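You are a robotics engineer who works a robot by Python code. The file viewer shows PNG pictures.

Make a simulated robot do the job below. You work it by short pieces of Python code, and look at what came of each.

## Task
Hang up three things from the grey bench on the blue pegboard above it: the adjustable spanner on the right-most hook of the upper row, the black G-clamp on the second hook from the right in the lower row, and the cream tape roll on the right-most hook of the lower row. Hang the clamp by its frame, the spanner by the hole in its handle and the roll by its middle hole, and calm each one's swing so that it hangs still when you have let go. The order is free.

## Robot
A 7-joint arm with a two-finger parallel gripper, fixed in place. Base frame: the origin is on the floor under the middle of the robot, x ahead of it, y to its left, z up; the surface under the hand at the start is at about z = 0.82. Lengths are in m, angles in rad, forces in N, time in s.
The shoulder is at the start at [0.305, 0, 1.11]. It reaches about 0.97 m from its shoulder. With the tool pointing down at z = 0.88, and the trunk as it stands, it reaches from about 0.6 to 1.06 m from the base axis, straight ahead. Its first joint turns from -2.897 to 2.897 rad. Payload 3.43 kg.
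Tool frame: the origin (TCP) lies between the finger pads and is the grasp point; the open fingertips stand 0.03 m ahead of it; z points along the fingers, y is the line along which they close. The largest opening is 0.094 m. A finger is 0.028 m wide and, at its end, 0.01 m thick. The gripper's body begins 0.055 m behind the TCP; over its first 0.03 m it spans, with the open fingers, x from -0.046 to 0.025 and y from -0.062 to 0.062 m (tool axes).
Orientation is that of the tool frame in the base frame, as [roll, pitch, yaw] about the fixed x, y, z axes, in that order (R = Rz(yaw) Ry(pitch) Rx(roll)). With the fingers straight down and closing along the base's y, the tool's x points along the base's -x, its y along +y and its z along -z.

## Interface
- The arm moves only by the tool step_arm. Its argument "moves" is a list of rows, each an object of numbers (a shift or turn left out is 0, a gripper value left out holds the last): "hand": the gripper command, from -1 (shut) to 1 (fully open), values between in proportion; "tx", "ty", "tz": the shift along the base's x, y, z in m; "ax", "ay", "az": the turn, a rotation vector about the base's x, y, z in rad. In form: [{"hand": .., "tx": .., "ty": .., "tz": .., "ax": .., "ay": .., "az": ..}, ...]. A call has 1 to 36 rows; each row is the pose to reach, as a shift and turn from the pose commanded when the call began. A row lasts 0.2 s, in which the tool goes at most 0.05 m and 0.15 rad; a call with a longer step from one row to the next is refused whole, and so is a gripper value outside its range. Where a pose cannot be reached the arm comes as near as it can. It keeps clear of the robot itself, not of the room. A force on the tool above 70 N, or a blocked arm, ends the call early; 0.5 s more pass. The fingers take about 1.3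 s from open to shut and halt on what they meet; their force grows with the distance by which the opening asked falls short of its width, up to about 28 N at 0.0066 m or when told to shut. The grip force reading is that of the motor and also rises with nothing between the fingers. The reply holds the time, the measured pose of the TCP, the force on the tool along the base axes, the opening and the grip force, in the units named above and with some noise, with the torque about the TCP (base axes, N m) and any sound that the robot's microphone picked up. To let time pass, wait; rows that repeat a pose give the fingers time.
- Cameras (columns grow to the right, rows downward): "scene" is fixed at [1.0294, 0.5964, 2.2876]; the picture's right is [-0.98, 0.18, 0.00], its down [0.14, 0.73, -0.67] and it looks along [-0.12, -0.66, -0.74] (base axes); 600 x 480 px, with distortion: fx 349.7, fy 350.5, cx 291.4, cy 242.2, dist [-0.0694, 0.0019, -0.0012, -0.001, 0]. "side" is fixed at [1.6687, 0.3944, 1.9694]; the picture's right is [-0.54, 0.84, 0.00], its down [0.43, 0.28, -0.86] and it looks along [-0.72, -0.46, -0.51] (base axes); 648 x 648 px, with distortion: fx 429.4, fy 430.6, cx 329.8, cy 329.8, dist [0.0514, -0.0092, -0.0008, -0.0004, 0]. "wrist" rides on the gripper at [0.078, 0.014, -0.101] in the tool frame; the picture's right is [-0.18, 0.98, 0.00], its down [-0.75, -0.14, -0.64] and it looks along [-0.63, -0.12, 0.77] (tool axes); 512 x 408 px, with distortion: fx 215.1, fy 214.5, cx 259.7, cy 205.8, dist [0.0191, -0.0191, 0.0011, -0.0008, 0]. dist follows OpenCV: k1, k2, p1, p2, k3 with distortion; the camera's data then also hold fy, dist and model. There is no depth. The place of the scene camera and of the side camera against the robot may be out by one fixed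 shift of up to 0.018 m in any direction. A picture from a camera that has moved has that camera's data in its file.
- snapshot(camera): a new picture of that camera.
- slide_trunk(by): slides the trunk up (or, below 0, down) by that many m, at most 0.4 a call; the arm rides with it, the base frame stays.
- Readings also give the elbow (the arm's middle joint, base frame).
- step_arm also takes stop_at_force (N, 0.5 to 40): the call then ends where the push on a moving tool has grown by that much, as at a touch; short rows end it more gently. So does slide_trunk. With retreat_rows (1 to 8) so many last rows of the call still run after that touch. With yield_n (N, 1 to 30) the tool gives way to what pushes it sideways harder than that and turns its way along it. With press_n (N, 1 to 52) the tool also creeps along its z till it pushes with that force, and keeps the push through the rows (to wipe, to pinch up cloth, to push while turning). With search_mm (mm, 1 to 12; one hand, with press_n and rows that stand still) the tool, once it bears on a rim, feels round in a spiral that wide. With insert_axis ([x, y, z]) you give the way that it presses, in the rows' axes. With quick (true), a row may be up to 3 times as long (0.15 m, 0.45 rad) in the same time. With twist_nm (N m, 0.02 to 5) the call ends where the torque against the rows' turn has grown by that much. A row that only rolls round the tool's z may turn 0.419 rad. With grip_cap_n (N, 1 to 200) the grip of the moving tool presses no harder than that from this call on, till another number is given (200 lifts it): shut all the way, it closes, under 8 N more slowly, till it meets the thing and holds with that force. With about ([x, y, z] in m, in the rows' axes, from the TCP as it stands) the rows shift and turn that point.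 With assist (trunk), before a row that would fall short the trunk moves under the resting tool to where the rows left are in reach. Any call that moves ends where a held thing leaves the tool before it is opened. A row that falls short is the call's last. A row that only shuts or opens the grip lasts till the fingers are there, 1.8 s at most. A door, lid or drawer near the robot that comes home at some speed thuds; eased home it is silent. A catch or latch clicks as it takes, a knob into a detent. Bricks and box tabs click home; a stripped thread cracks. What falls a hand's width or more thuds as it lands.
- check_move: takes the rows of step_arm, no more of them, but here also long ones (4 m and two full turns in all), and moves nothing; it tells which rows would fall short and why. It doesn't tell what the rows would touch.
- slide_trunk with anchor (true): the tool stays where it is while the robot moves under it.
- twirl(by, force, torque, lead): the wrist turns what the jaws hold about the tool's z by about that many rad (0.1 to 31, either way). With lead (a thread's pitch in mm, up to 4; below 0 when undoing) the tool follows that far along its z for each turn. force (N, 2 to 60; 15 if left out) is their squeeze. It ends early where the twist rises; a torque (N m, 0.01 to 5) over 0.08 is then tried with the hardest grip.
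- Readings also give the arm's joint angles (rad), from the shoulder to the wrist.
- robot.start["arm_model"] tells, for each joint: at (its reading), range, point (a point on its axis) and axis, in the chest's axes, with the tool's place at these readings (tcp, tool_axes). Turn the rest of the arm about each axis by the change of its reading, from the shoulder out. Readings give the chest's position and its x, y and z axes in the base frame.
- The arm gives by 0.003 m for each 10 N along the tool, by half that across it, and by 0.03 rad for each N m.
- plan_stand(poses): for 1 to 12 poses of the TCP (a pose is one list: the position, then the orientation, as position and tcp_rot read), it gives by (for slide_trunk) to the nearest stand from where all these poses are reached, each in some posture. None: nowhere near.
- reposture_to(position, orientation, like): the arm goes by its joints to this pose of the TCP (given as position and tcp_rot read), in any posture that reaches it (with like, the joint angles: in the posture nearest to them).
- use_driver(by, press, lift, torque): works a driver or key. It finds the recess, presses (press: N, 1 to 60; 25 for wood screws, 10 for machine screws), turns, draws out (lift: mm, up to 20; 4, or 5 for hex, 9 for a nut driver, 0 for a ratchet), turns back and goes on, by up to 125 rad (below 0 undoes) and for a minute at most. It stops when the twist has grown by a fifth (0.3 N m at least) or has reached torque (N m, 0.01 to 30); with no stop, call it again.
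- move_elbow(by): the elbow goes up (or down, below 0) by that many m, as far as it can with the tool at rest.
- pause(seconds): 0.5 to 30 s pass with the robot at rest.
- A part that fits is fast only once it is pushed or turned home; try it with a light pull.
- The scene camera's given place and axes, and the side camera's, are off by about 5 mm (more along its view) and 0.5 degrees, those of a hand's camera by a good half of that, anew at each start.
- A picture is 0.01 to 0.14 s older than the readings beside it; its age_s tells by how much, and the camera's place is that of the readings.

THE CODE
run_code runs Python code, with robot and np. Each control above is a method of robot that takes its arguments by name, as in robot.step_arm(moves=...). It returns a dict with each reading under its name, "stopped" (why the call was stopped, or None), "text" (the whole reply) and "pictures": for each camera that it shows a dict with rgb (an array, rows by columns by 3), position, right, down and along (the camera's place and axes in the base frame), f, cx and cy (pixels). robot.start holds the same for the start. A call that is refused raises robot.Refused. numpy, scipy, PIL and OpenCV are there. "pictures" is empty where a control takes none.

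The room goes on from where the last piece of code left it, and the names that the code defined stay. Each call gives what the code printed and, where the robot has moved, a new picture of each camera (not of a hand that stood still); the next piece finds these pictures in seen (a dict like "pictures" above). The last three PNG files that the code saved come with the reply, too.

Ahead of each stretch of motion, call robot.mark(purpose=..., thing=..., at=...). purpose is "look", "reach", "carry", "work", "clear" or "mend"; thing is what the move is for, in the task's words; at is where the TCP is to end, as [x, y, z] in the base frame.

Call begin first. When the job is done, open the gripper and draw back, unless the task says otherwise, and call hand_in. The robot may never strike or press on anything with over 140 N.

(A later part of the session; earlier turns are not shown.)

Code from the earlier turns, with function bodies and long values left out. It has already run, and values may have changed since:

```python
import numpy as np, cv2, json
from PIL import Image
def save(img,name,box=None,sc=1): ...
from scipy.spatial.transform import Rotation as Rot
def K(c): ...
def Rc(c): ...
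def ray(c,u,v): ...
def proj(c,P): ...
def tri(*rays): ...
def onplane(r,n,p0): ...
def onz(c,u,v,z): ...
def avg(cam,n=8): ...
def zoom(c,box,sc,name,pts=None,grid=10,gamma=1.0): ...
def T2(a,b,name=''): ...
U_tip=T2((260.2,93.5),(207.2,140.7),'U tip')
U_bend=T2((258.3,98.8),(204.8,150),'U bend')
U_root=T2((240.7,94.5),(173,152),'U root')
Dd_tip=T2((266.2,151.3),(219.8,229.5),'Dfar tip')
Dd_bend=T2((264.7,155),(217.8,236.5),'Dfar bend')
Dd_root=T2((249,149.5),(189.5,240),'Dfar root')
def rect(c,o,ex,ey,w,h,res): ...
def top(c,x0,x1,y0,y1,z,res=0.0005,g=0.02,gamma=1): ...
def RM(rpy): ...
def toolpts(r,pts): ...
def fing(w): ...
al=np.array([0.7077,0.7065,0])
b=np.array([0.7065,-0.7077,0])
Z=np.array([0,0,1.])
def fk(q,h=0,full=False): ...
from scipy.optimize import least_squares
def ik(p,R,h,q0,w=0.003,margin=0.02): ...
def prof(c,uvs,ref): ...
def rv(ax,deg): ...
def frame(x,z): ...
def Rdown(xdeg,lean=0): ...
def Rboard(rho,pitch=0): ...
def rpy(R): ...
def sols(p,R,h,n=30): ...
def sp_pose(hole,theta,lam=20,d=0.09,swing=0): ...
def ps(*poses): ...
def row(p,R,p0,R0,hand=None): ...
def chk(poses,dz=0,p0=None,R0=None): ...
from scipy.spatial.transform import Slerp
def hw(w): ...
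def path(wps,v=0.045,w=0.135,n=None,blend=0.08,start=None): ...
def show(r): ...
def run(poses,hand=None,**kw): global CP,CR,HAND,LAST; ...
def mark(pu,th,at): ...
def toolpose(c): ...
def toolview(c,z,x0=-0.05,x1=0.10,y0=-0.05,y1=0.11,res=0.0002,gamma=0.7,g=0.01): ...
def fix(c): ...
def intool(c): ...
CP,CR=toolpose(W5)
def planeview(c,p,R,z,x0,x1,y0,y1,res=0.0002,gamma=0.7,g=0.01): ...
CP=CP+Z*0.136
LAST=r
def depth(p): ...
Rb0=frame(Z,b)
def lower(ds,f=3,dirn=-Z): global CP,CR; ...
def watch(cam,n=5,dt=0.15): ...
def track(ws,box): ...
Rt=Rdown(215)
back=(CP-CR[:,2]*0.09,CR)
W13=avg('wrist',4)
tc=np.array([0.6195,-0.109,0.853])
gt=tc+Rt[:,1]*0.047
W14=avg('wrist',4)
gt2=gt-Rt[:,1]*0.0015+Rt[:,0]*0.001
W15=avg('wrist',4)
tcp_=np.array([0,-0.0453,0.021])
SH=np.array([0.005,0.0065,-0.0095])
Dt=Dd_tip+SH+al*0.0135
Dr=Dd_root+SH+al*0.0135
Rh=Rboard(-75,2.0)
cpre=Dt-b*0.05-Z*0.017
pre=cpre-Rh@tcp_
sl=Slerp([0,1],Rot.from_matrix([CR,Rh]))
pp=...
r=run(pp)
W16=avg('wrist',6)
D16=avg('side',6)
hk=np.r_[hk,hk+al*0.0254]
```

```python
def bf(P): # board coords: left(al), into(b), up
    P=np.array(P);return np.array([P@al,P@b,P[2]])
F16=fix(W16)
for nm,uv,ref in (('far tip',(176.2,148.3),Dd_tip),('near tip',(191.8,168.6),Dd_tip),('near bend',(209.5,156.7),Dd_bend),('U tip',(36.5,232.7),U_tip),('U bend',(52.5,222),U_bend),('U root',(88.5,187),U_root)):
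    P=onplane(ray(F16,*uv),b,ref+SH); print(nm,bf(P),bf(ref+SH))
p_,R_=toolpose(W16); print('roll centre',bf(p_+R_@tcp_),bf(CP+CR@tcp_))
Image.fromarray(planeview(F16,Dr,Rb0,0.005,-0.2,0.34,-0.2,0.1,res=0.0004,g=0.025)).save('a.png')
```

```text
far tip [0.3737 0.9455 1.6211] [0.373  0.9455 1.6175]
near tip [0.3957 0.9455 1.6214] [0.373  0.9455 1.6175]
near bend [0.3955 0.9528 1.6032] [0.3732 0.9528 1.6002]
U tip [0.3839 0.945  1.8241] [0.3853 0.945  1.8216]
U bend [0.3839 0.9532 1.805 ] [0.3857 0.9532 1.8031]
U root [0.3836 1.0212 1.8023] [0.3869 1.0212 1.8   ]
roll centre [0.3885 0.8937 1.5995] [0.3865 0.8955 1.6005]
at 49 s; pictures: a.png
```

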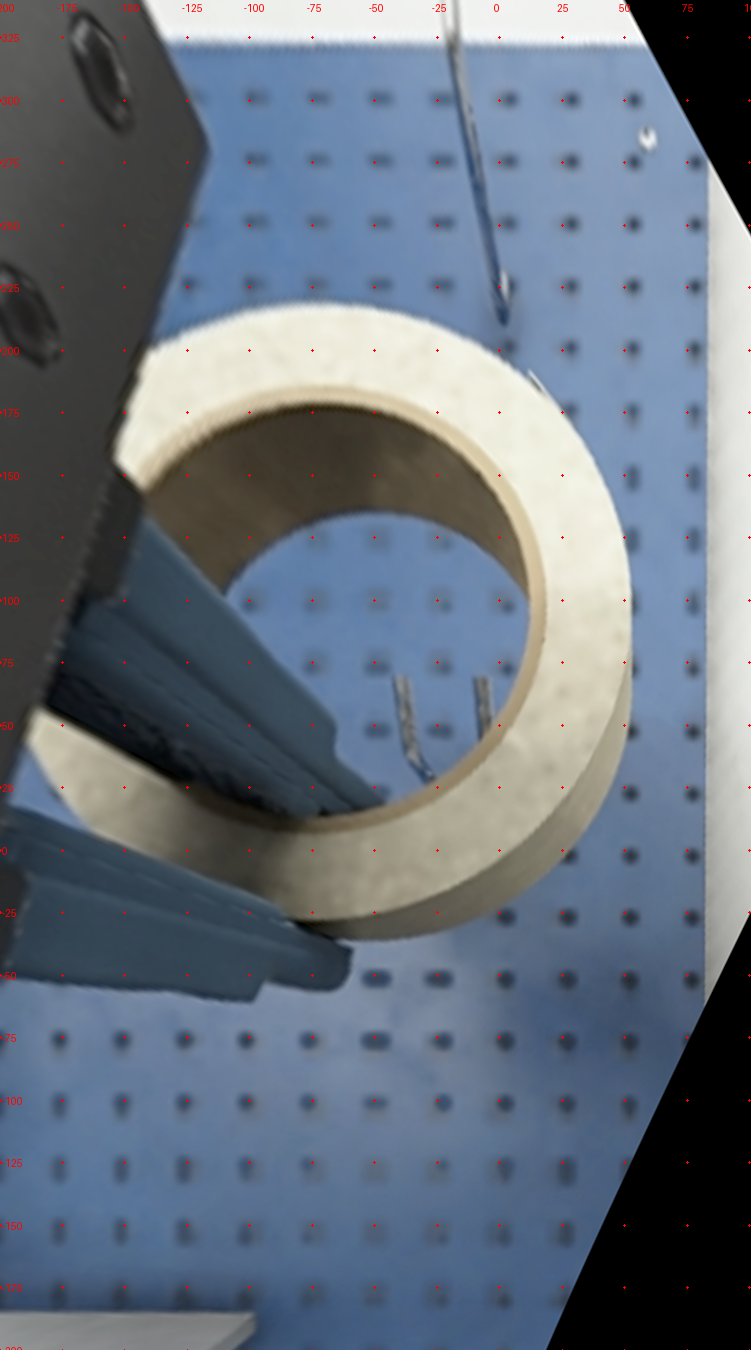

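```python
def fb(l,d,z): return al*l+b*d+Z*z
off=np.array([0.0012,-0.0012,-0.0014])
def cmdc(l,d,z): return fb(*(np.array([l,d,z])-off))-Rh@tcp_
pp=path([(cmdc(0.3845,0.925,1.603),Rh),(cmdc(0.3845,0.978,1.603),Rh),(cmdc(0.3845,0.996,1.586),Rh),(cmdc(0.3845,0.998,1.5745),Rh)],v=0.015,blend=0.04)
r=run(pp); W17=avg('wrist',6);S17=avg('scene',6);D17=avg('side',6);r17=r; p_,R_=toolpose(W17); print('roll centre',bf(p_+R_@tcp_))
zoom(W17,(0,50,340,300),4,'a.png',grid=20,gamma=0.8)
Image.fromarray(planeview(D17,fb(0.3845,1.0,1.6)-SH,frame(Z,-al),0,-0.12,0.06,-0.04,0.12,res=0.0002,gamma=1)).save('b.png')
```

```text
t 51.7 pos [0.969, -0.4103, 1.5305] err mm [-0.6  1.8 -2.4] rot err deg [-0.02  0.11 -0.08] F [0.2, -0.3, -0.9] T [0.02, 0.0, 0.0] w 0.0193 27.6 q [1.206, 1.803, -1.408, 1.524, 0.342, -1.155, 0.061] trunk [-0.489, 0.001] STOP None
["joints allow a turn about the tool's z of: [5.934, -0.873]"]
roll centre [0.3847 0.9972 1.5744]
at 52 s; pictures: scene, wrist, side, a.png, b.png
```

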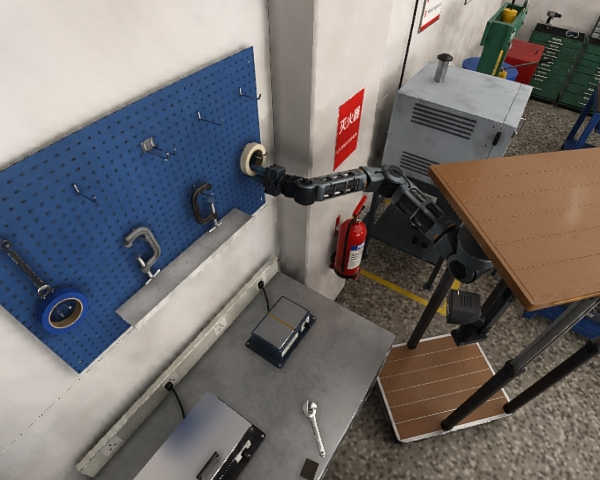

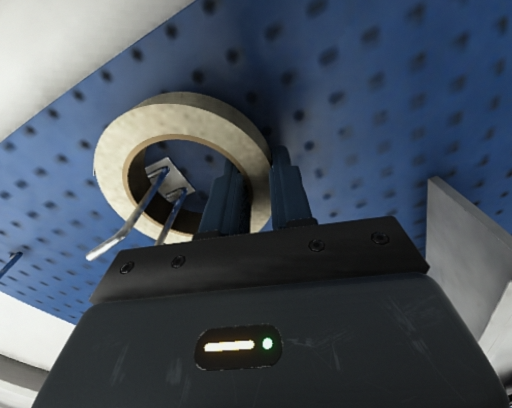

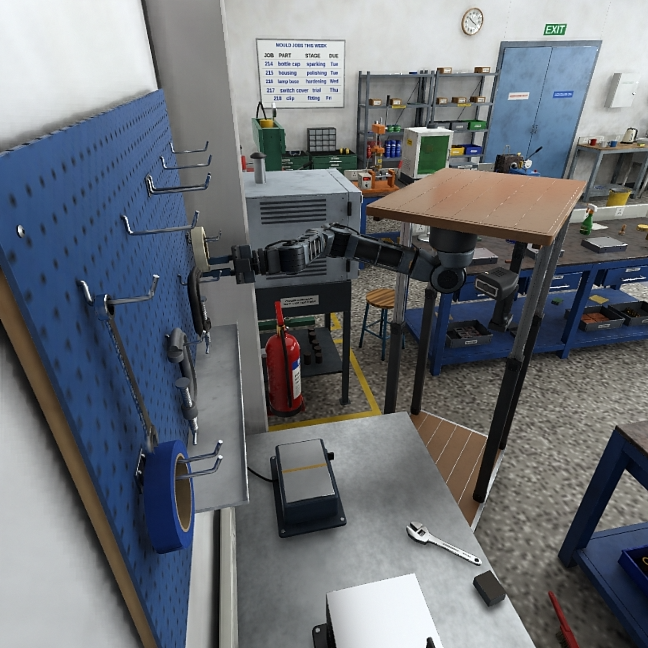

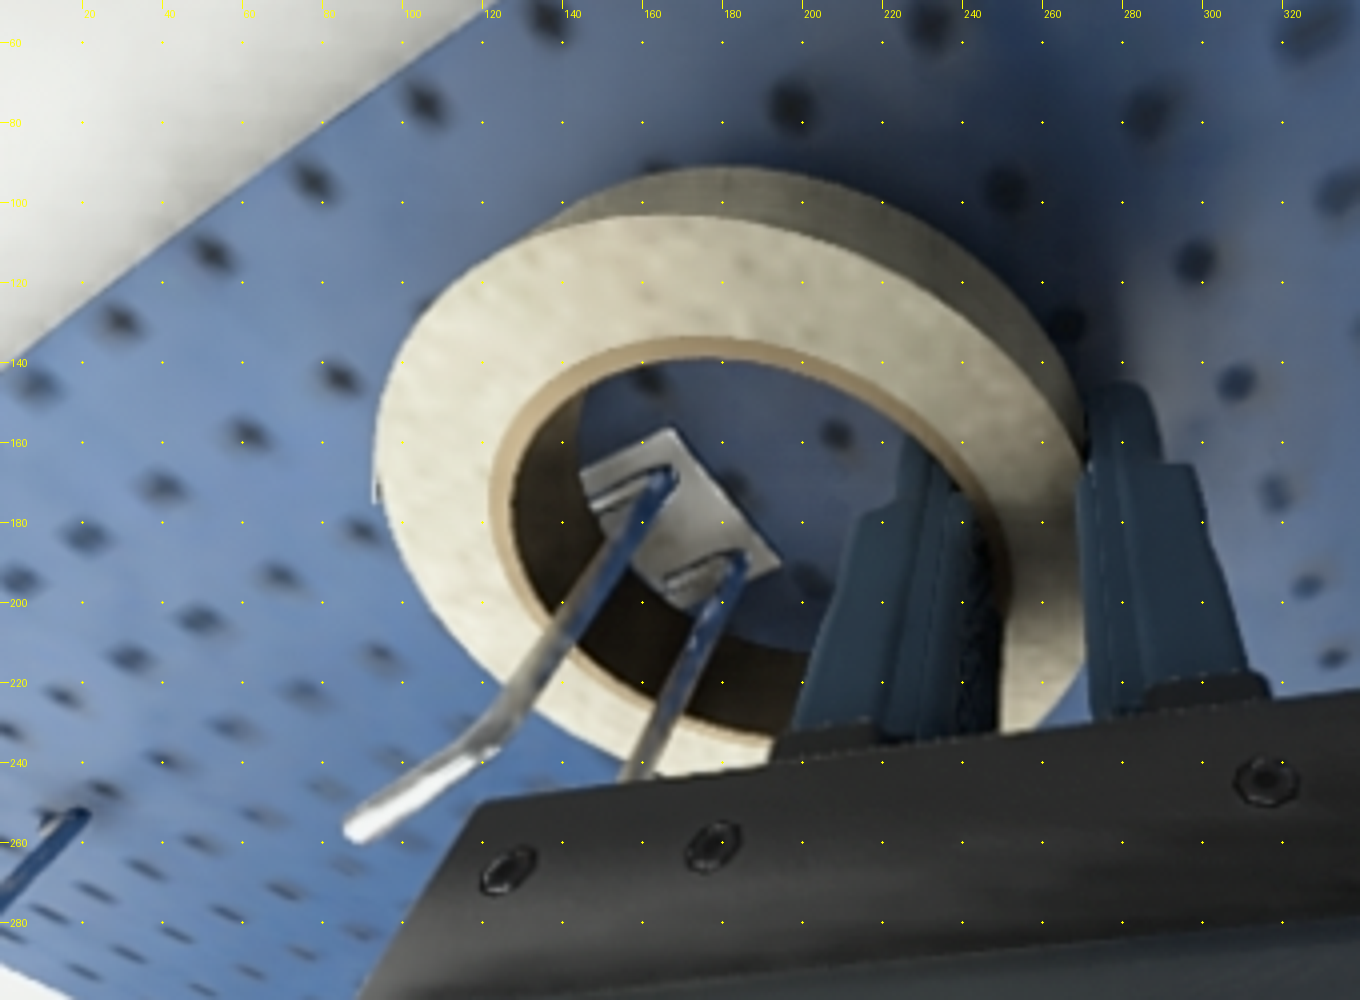

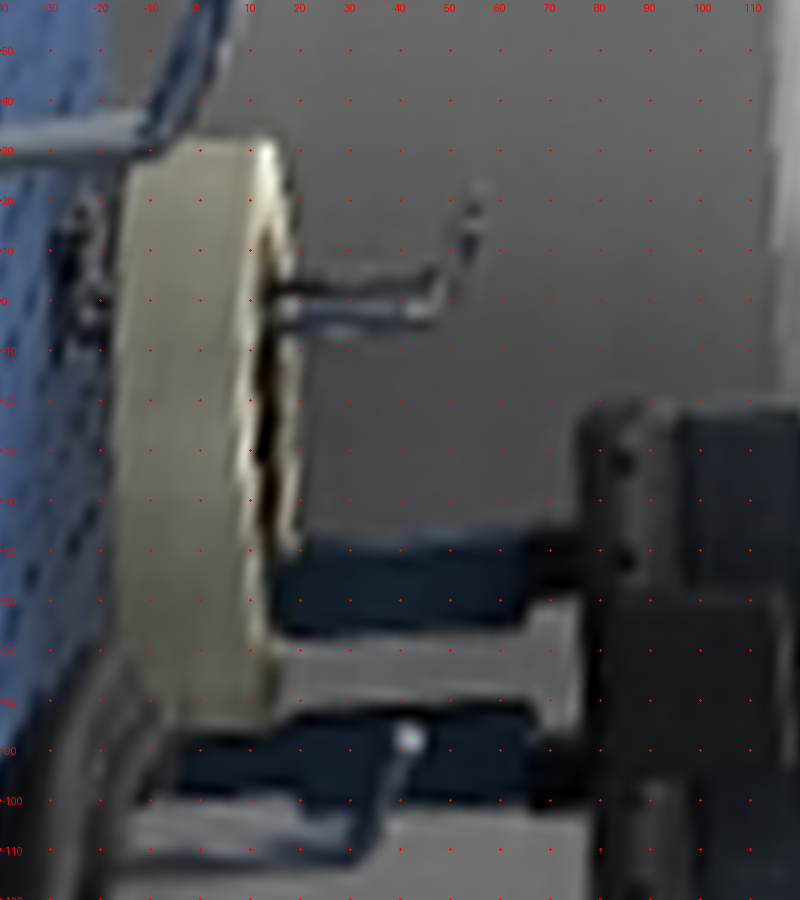

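```python
F17=fix(W17)
P,e=tri(ray(F16,176.2,148.3),ray(F17,87.3,258)); print('far tip',bf(P),e)
P,e=tri(ray(F16,88.5,187),ray(F17,19.5,253)); print('U root',bf(P),e)
rts=[bf(onplane(ray(F17,*uv),b,fb(0,1.021,0))) for uv in ((165.5,168),(184,189))]; print(rts)
dl=np.mean([x[0] for x in rts])-0.3847; print(dl)
if abs(dl)<0.004:
    p0_=CP+b*0.003+al*dl
    ds=[2,4,5,5.6,6.2,6.7,7.2,7.7,8.2,8.7,9.2,9.7,10.2,10.7,11.2]
    offr=np.array(LAST['position'])-CP
    r=run([(p0_-(p0_-CP)*(0.5 if i==0 else 0)-Z*d*1e-3,Rh) for i,d in enumerate(ds)],stop_at_force=2.5)
    if r['stopped']: CP=np.r_[p0_[:2],r['position'][2]-offr[2]];CR=Rh
    W18=avg('wrist',6);r18=r;p_,R_=toolpose(W18); print('roll centre',bf(p_+R_@tcp_))
    zoom(W18,(0,50,340,300),4,'a.png',grid=20,gamma=0.8)
```

```text
far tip [0.3732 0.9444 1.6207] [0.0003066949269218033, 0.0003066949269219566]
U root [0.3841 1.0252 1.8067] [0.00028682247111042286, 0.0002868224711104278]
[array([0.3725, 1.021 , 1.599 ]), array([0.3945, 1.021 , 1.5988])]
-0.0012128718027694108
RESYNC
t 54.9 pos [0.9701, -0.414, 1.5216] err mm [0. 0. 0.] rot err deg [0. 0. 0.] F [0.8, -0.3, -0.2] T [0.0, 0.11, 0.0] w 0.0193 27.6 q [1.208, 1.787, -1.414, 1.522, 0.328, -1.15, 0.063] trunk [-0.489, 0.001] STOP stopped in row 13: the force on the tool changed by as much as was asked; the commanded pose now lies on the row's line, as far along as the tool got
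["joints allow a turn about the tool's z of: [6.109, -0.873]", "stopped in row 13: the force on the tool changed by as much as was asked; the commanded pose now lies on the row's line, as far along as the tool got"]
roll centre [0.3837 0.9999 1.5657]
at 55 s; pictures: scene, wrist, side, a.png
```

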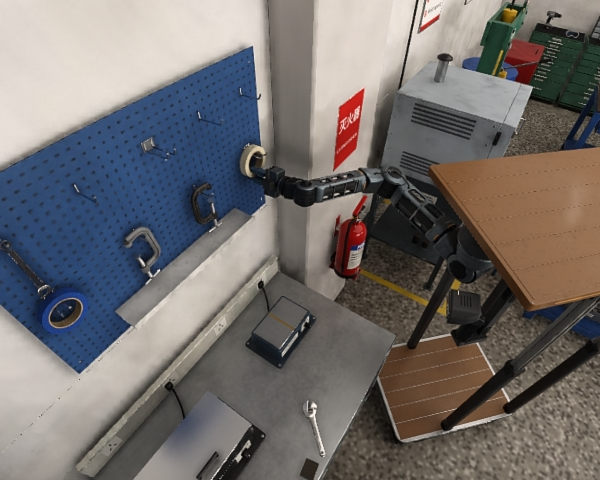

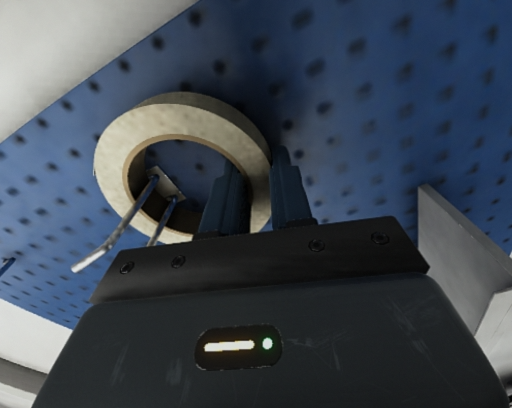

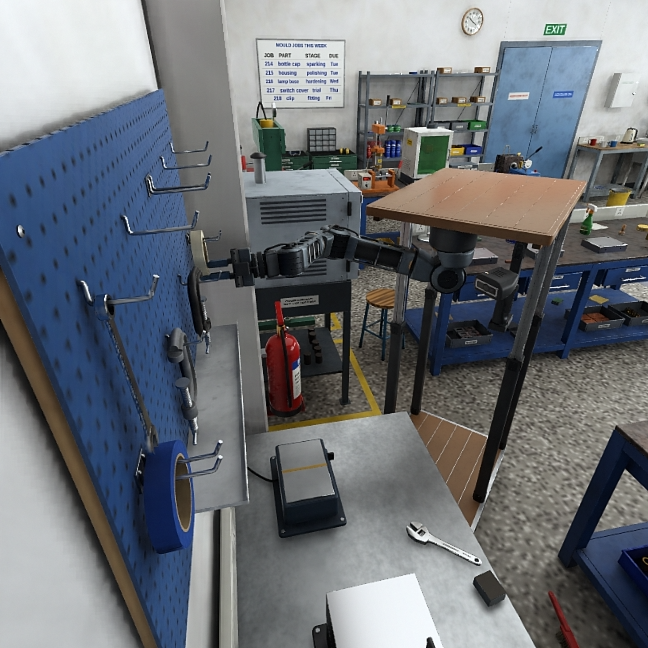

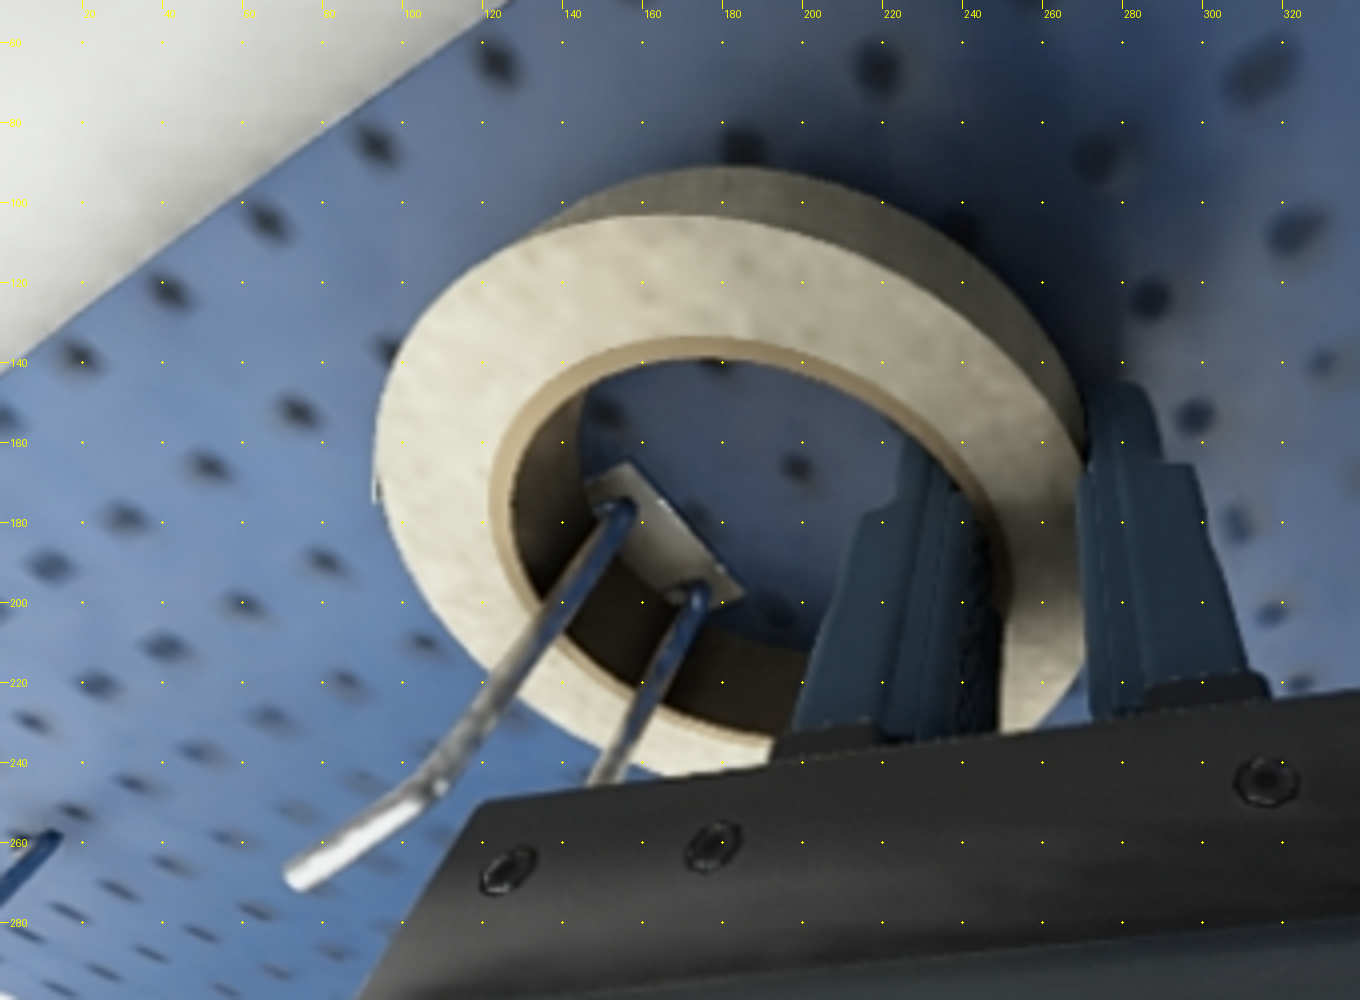

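```python
back=(CP-CR[:,2]*0.095,CR)
mark('clear','cream tape roll',back[0])
hs=[hw(w) for w in (0.0228,0.0228,0.0228,0.0228,0.04,0.04)]
r=run([(CP,CR)]*len(hs),hand=hs)
ws=watch('wrist',3,0.1); print(track([W18]+ws,(85,100,135,180)))
zoom(ws[-1],(0,50,340,300),4,'a.png',grid=20,gamma=0.8)
if r['gripper_width']>0.036:
    r=run(path([back],n=5)); W19=avg('wrist',6);r19=r
    zoom(W19,(0,50,340,300),4,'b.png',grid=20,gamma=0.8)
```

```text
t 56.6 pos [0.9712, -0.4154, 1.5228] err mm [ 0.4 -0.3 -1.2] rot err deg [-0.02 -0.13 -0.01] F [0.3, 0.1, 0.2] T [0.03, 0.0, 0.01] w 0.0405 0.0 q [1.208, 1.785, -1.414, 1.522, 0.319, -1.148, 0.068] trunk [-0.489, 0.001] STOP None
['mean force: [0.15, 0.03, 0.18]', "joints allow a turn about the tool's z of: [6.109, -0.873]"]
[[0.01, -0.01], [1.0, 0.97], [1.01, 0.99], [1.01, 1.0]]
t 58.0 pos [0.9025, -0.3475, 1.5252] err mm [-1.3  0.4 -2.1] rot err deg [ 0.02 -0.17 -0.01] F [0.5, 0.2, 0.5] T [0.02, 0.03, -0.01] w 0.0405 0.0 q [1.311, 1.808, -1.36, 1.857, 0.347, -1.384, 0.126] trunk [-0.489, 0.001] STOP None
["joints allow a turn about the tool's z of: [5.585, -0.349]"]
at 58 s; pictures: scene, wrist, side, a.png, b.png
```

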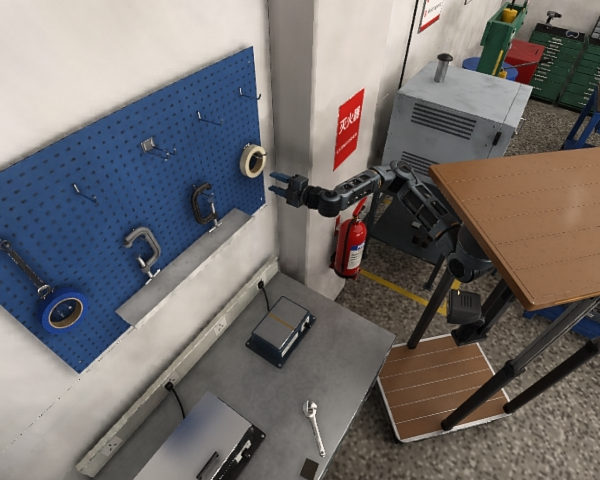

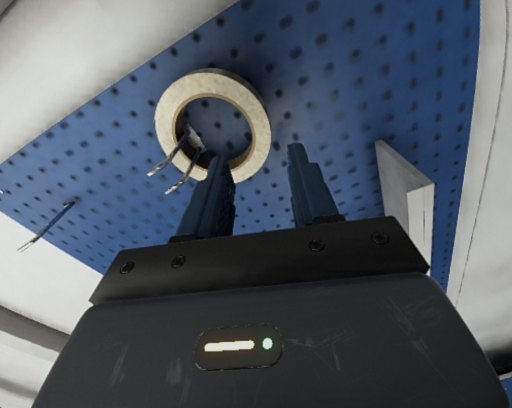

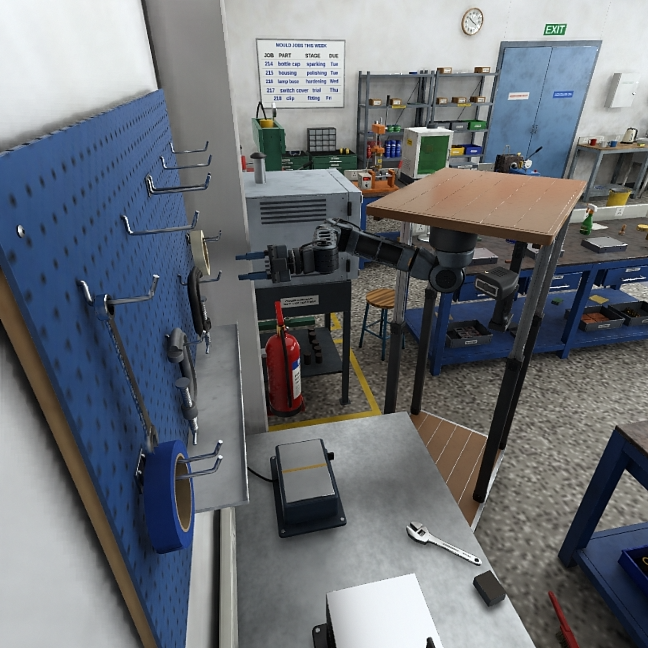

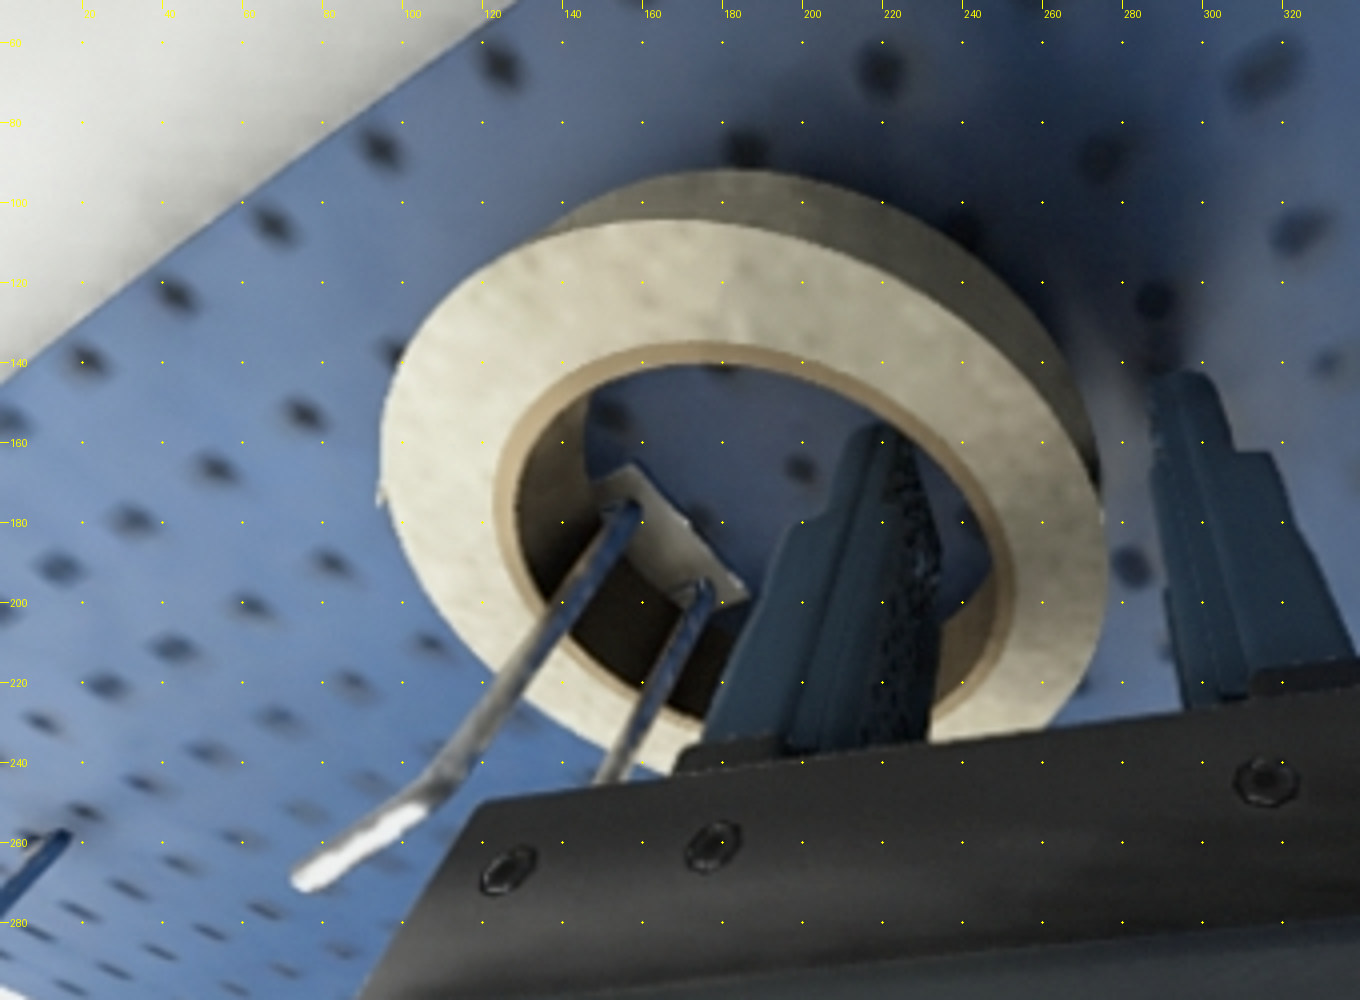

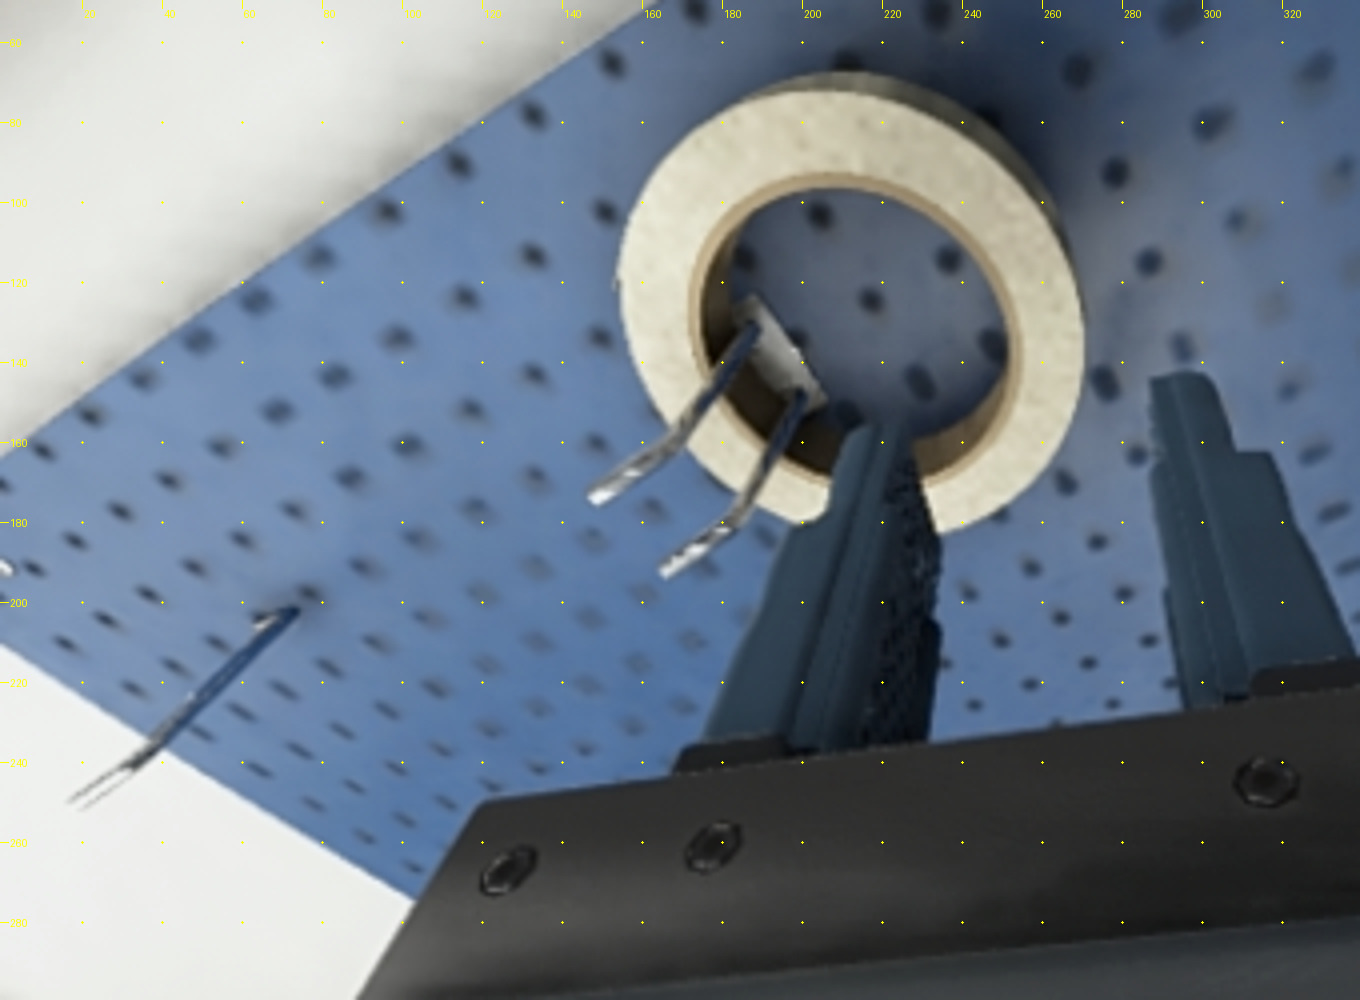

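```python
LAM=24
Ut=fb(0.3840,0.9445,1.8235); Ub=fb(0.3840,0.9527,1.8052); Ur=fb(0.3840,1.021,1.8022)
hole_t=np.array([0.084,0,0.0704])
def spR(th,sw,lam=None): return rv(al,th)@rv(b,sw)@frame(Z,b)@rv([0,1,0],LAM if lam is None else lam)
def spP(hole,th,sw): R=spR(th,sw); return hole-R@hole_t,R
print(spR(0,15)[:,0]@al)
def sp_grasp(hxy,ang,dc=0.106,zc=0.8203):
    R=Rdown(ang,LAM);u=np.array([np.cos(np.radians(ang)),np.sin(np.radians(ang)),0])
    corner=np.r_[hxy,zc]-u*dc
    return corner-R@np.array([-0.014,0,0.03]),R
gs,Rs_=sp_grasp([0.876,0.360],93.9); print(gs)
sl=Slerp([0,1],Rot.from_matrix([CR,Rs_]))
way=[(CP-b*0.08-Z*0.04,sl(0.08).as_matrix()),(np.array([0.86,0.0,1.2]),sl(0.55).as_matrix()),(gs+Z*0.12,Rs_),(gs+Z*0.04,Rs_)]
def Rcarry(f,R0_,R1_,rot=-206):
    Rm=R1_@rv(Z,-rot); return Slerp([0,1],Rot.from_matrix([R0_,Rm]))(f).as_matrix()@rv(Z,rot*f)
td=(Ut-Ub)/np.linalg.norm(Ut-Ub)
for th in (50,54,58,62):
    pre=spP(Ut+td*0.012-b*0.03,th,16)
    w2=[(gs+Z*0.1,Rs_),(np.array([0.9,0.05,1.2]),Rcarry(0.35,Rs_,pre[1])),(np.array([0.88,-0.15,1.5]),Rcarry(0.7,Rs_,pre[1])),pre,spP(Ut+td*0.012,th,16),spP(Ub,35,16),spP(Ub+b*0.017,2,16),spP(Ub+b*0.017,2,0)]
    print(th,pre[0],chk(way+[(gs,Rs_)]+w2))
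```

```text
-0.236440780626183
[0.8832 0.2548 0.8534]
50 [ 0.8664 -0.2833  1.7924] would fall short: row 9 (row 9: the arm would meet the robot's body; short by 0.095 m and 0.367 rad; another posture of the arm reaches the last pose; with assist the robot looks for a place from which the rows are in reach)
54 [ 0.8645 -0.2814  1.7993] would fall short: row 9, 10, 11 (row 9: the arm would meet the robot's body; short by 0.145 m and 0.524 rad; another posture of the arm reaches the last pose; with assist the robot looks for a place from which the rows are in reach)
58 [ 0.863  -0.2798  1.8063] would fall short: row 9, 10, 11 (row 9: the arm would meet the robot's body; short by 0.197 m and 0.716 rad; another posture of the arm reaches the last pose; with assist the robot looks for a place from which the rows are in reach)
62 [ 0.8618 -0.2786  1.8135] would fall short: row 9, 10, 11, 12 (row 9: the arm would meet the robot's body; short by 0.208 m and 0.75 rad; another posture of the arm reaches the last pose; with assist the robot looks for a place from which the rows are in reach)
at 58 s; pictures: scene, wrist, side
```

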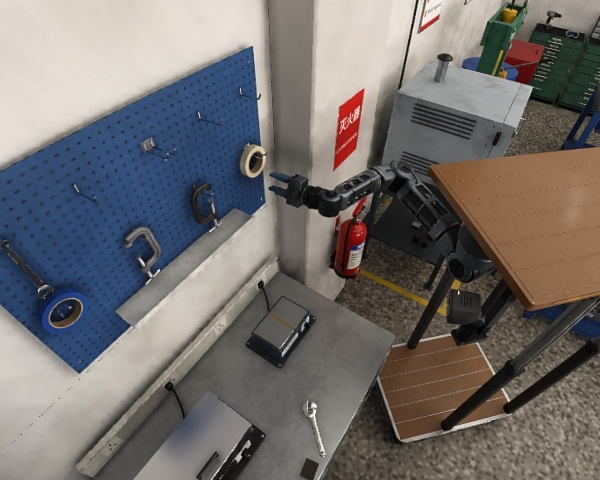

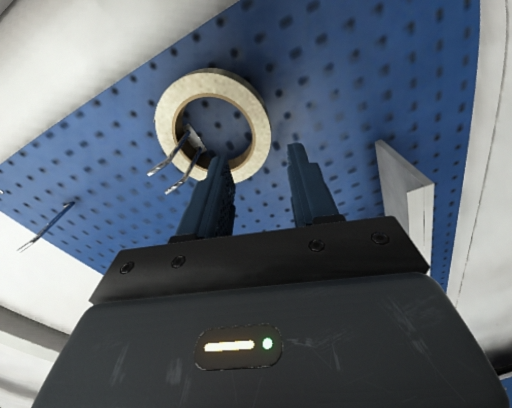

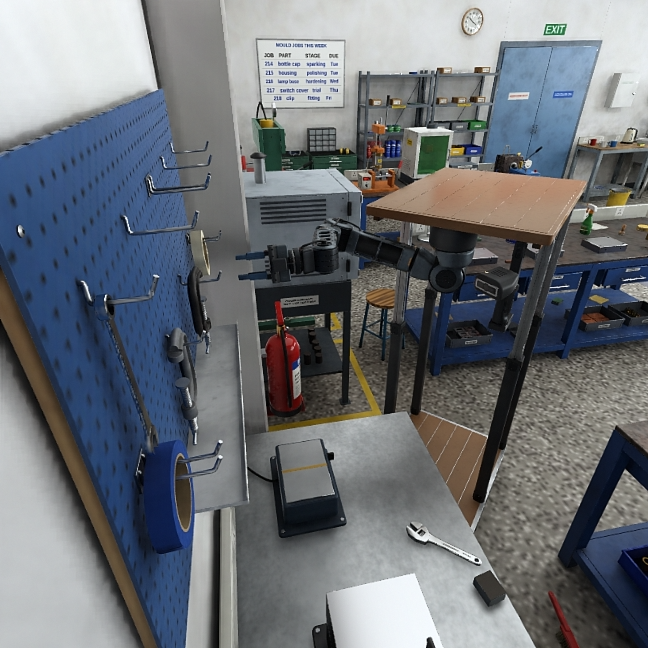

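```python
def ik3(p,R,q3,q0,h=0.264):
    def f(q):
        pp,RR=fk(q,h); return np.r_[pp-p,0.3*cv2.Rodrigues(RR@R.T)[0].ravel(),0.1*(q[2]-q3)]
    r=least_squares(f,q0); return r.x
for th in (50,54,58,62):
    for q3 in (0,-0.3,-0.6):
        print(th,q3,np.round(ik3(*spP(Ut+td*0.010,th,16),q3,[0.6,2,q3,0.8,0.3,-1.7,-2.6]),2))
for via,f in (([0.95,-0.2,1.55],0.75),([1.0,-0.1,1.55],0.75),([1.05,0.0,1.5],0.65),([1.0,-0.1,1.7],0.8),([0.85,-0.3,1.5],0.8)):
  for th in (50,54,58):
    pre=spP(Ut+td*0.010-b*0.025,th,16)
    w2=[(gs+Z*0.1,Rs_),(np.array([0.95,0.1,1.2]),Rcarry(0.35,Rs_,pre[1])),(np.array(via),Rcarry(f,Rs_,pre[1])),pre,spP(Ut+td*0.010,th,16),spP(Ub,35,16),spP(Ub+b*0.017,2,16),spP(Ub+b*0.017,2,0)]
    print(via,th,chk(way+[(gs,Rs_)]+w2)[:130])
```

```text
50 0 [ 0.33  1.92 -0.    0.95 -0.53 -1.8  -2.79]
50 -0.3 [ 0.51  1.95 -0.3   0.95 -0.13 -1.87 -2.6 ]
50 -0.6 [ 0.68  2.02 -0.6   0.95  0.29 -1.85 -2.4 ]
54 0 [ 0.33  2.    0.    0.82 -0.51 -1.83 -2.77]
54 -0.3 [ 0.49  2.02 -0.3   0.82 -0.11 -1.88 -2.6 ]
54 -0.6 [ 0.64  2.08 -0.6   0.82  0.31 -1.86 -2.43]
58 0 [ 0.34  2.09  0.    0.64 -0.49 -1.82 -2.74]
58 -0.3 [ 0.47  2.11 -0.3   0.64 -0.09 -1.86 -2.61]
58 -0.6 [ 0.59  2.16 -0.6   0.64  0.3  -1.85 -2.48]
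62 0 [ 0.34  2.29  0.    0.26 -0.45 -1.72 -2.65]
62 -0.3 [ 0.4   2.29 -0.3   0.26 -0.11 -1.73 -2.61]
62 -0.6 [ 0.44  2.31 -0.6   0.26  0.23 -1.73 -2.56]
[0.95, -0.2, 1.55] 50 would fall short: row 9 (row 9: the arm would meet the robot's body; short by 0.019 m and 0.07 rad; another posture of the arm rea
[0.95, -0.2, 1.55] 54 would fall short: row 9 (row 9: the arm would meet the robot's body; short by 0.088 m and 0.332 rad; another posture of the arm re
[0.95, -0.2, 1.55] 58 would fall short: row 9, 10, 11 (row 9: the arm would meet the robot's body; short by 0.13 m and 0.471 rad; another posture of the
[1.0, -0.1, 1.55] 50 every row is in reach
[1.0, -0.1, 1.55] 54 would fall short: row 9, 10 (row 9: the arm would meet the robot's body; short by 0.121 m and 0.367 rad; another posture of the ar
[1.0, -0.1, 1.55] 58 would fall short: row 9, 10 (row 9: the arm would meet the robot's body; short by 0.135 m and 0.401 rad; another posture of the ar
[1.05, 0.0, 1.5] 50 every row is in reach
[1.05, 0.0, 1.5] 54 would fall short: row 9 (row 9: the arm would meet the robot's body; short by 0.02 m and 0.052 rad; another posture of the arm rea
[1.05, 0.0, 1.5] 58 would fall short: row 9, 10 (row 9: the arm would meet the robot's body; short by 0.211 m and 0.663 rad; another posture of the ar
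[1.0, -0.1, 1.7] 50 would fall short: row 8 (row 8: the arm would meet the robot's body; short by 0.094 m and 0.314 rad; another posture of the arm re
[1.0, -0.1, 1.7] 54 would fall short: row 8 (row 8: the arm would meet the robot's body; short by 0.092 m and 0.314 rad; another posture of the arm re
[1.0, -0.1, 1.7] 58 would fall short: row 8, 9, 10 (row 8: the arm would meet the robot's body; short by 0.101 m and 0.332 rad; another posture of the
[0.85, -0.3, 1.5] 50 would fall short: row 9 (row 9: the arm would meet the robot's body; short by 0.095 m and 0.262 rad; another posture of the arm re
[0.85, -0.3, 1.5] 54 would fall short: row 9, 10 (row 9: the arm would meet the robot's body; short by 0.124 m and 0.349 rad; another posture of the ar
[0.85, -0.3, 1.5] 58 would fall short: row 9, 10, 11 (row 9: the arm would meet the robot's body; short by 0.13 m and 0.332 rad; another posture of the
at 58 s; pictures: scene, wrist, side
```

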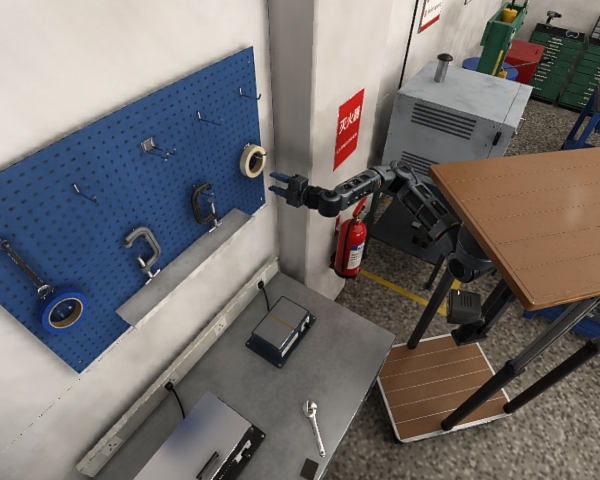

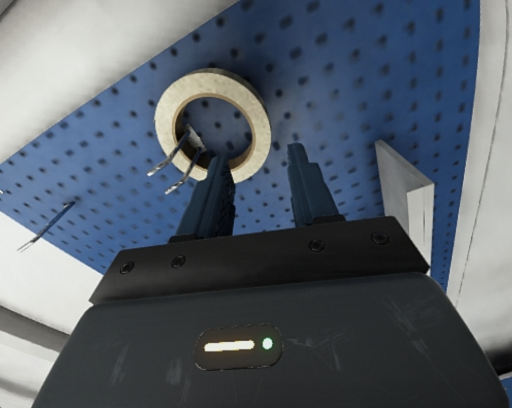

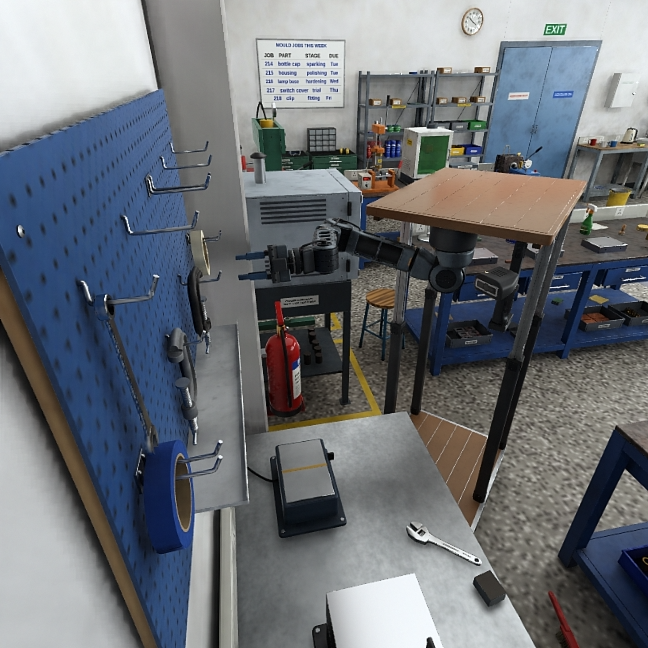

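```python
mark('reach','adjustable spanner',gs)
pp=path(way,blend=0.05);t=chk(pp);print(len(pp),t)
if t.startswith('every'):
    r=run(pp,hand=hw(0.044)); W20=avg('wrist',6);r20=r; print(toolpose(W20)[0]-CP)
    Rsp=Rdown(93.9); o_=np.array([0.876,0.360,0.828])
    Image.fromarray(planeview(fix(W20),o_,Rsp,0,-0.21,0.03,-0.05,0.05,res=0.00017,gamma=1)).save('a.png')
    zoom(W20,(190,0,330,240),6,'b.png',grid=20)
```

```text
25 every row is in reach
t 64.2 pos [0.8835, 0.2557, 0.8929] err mm [ 0.3  0.9 -0.5] rot err deg [-0.22 -0.1  -0.14] F [0.2, -0.6, 0.2] T [0.0, 0.0, 0.03] w 0.0442 0.0 q [0.34, 1.089, -1.658, 1.197, 1.452, -1.023, 2.314] trunk [-0.489, 0.001] STOP None
["joints allow a turn about the tool's z of: [0.698, -5.236]"]
[-0.0011 -0.0019  0.0006]
at 64 s; pictures: scene, wrist, side, a.png, b.png
```

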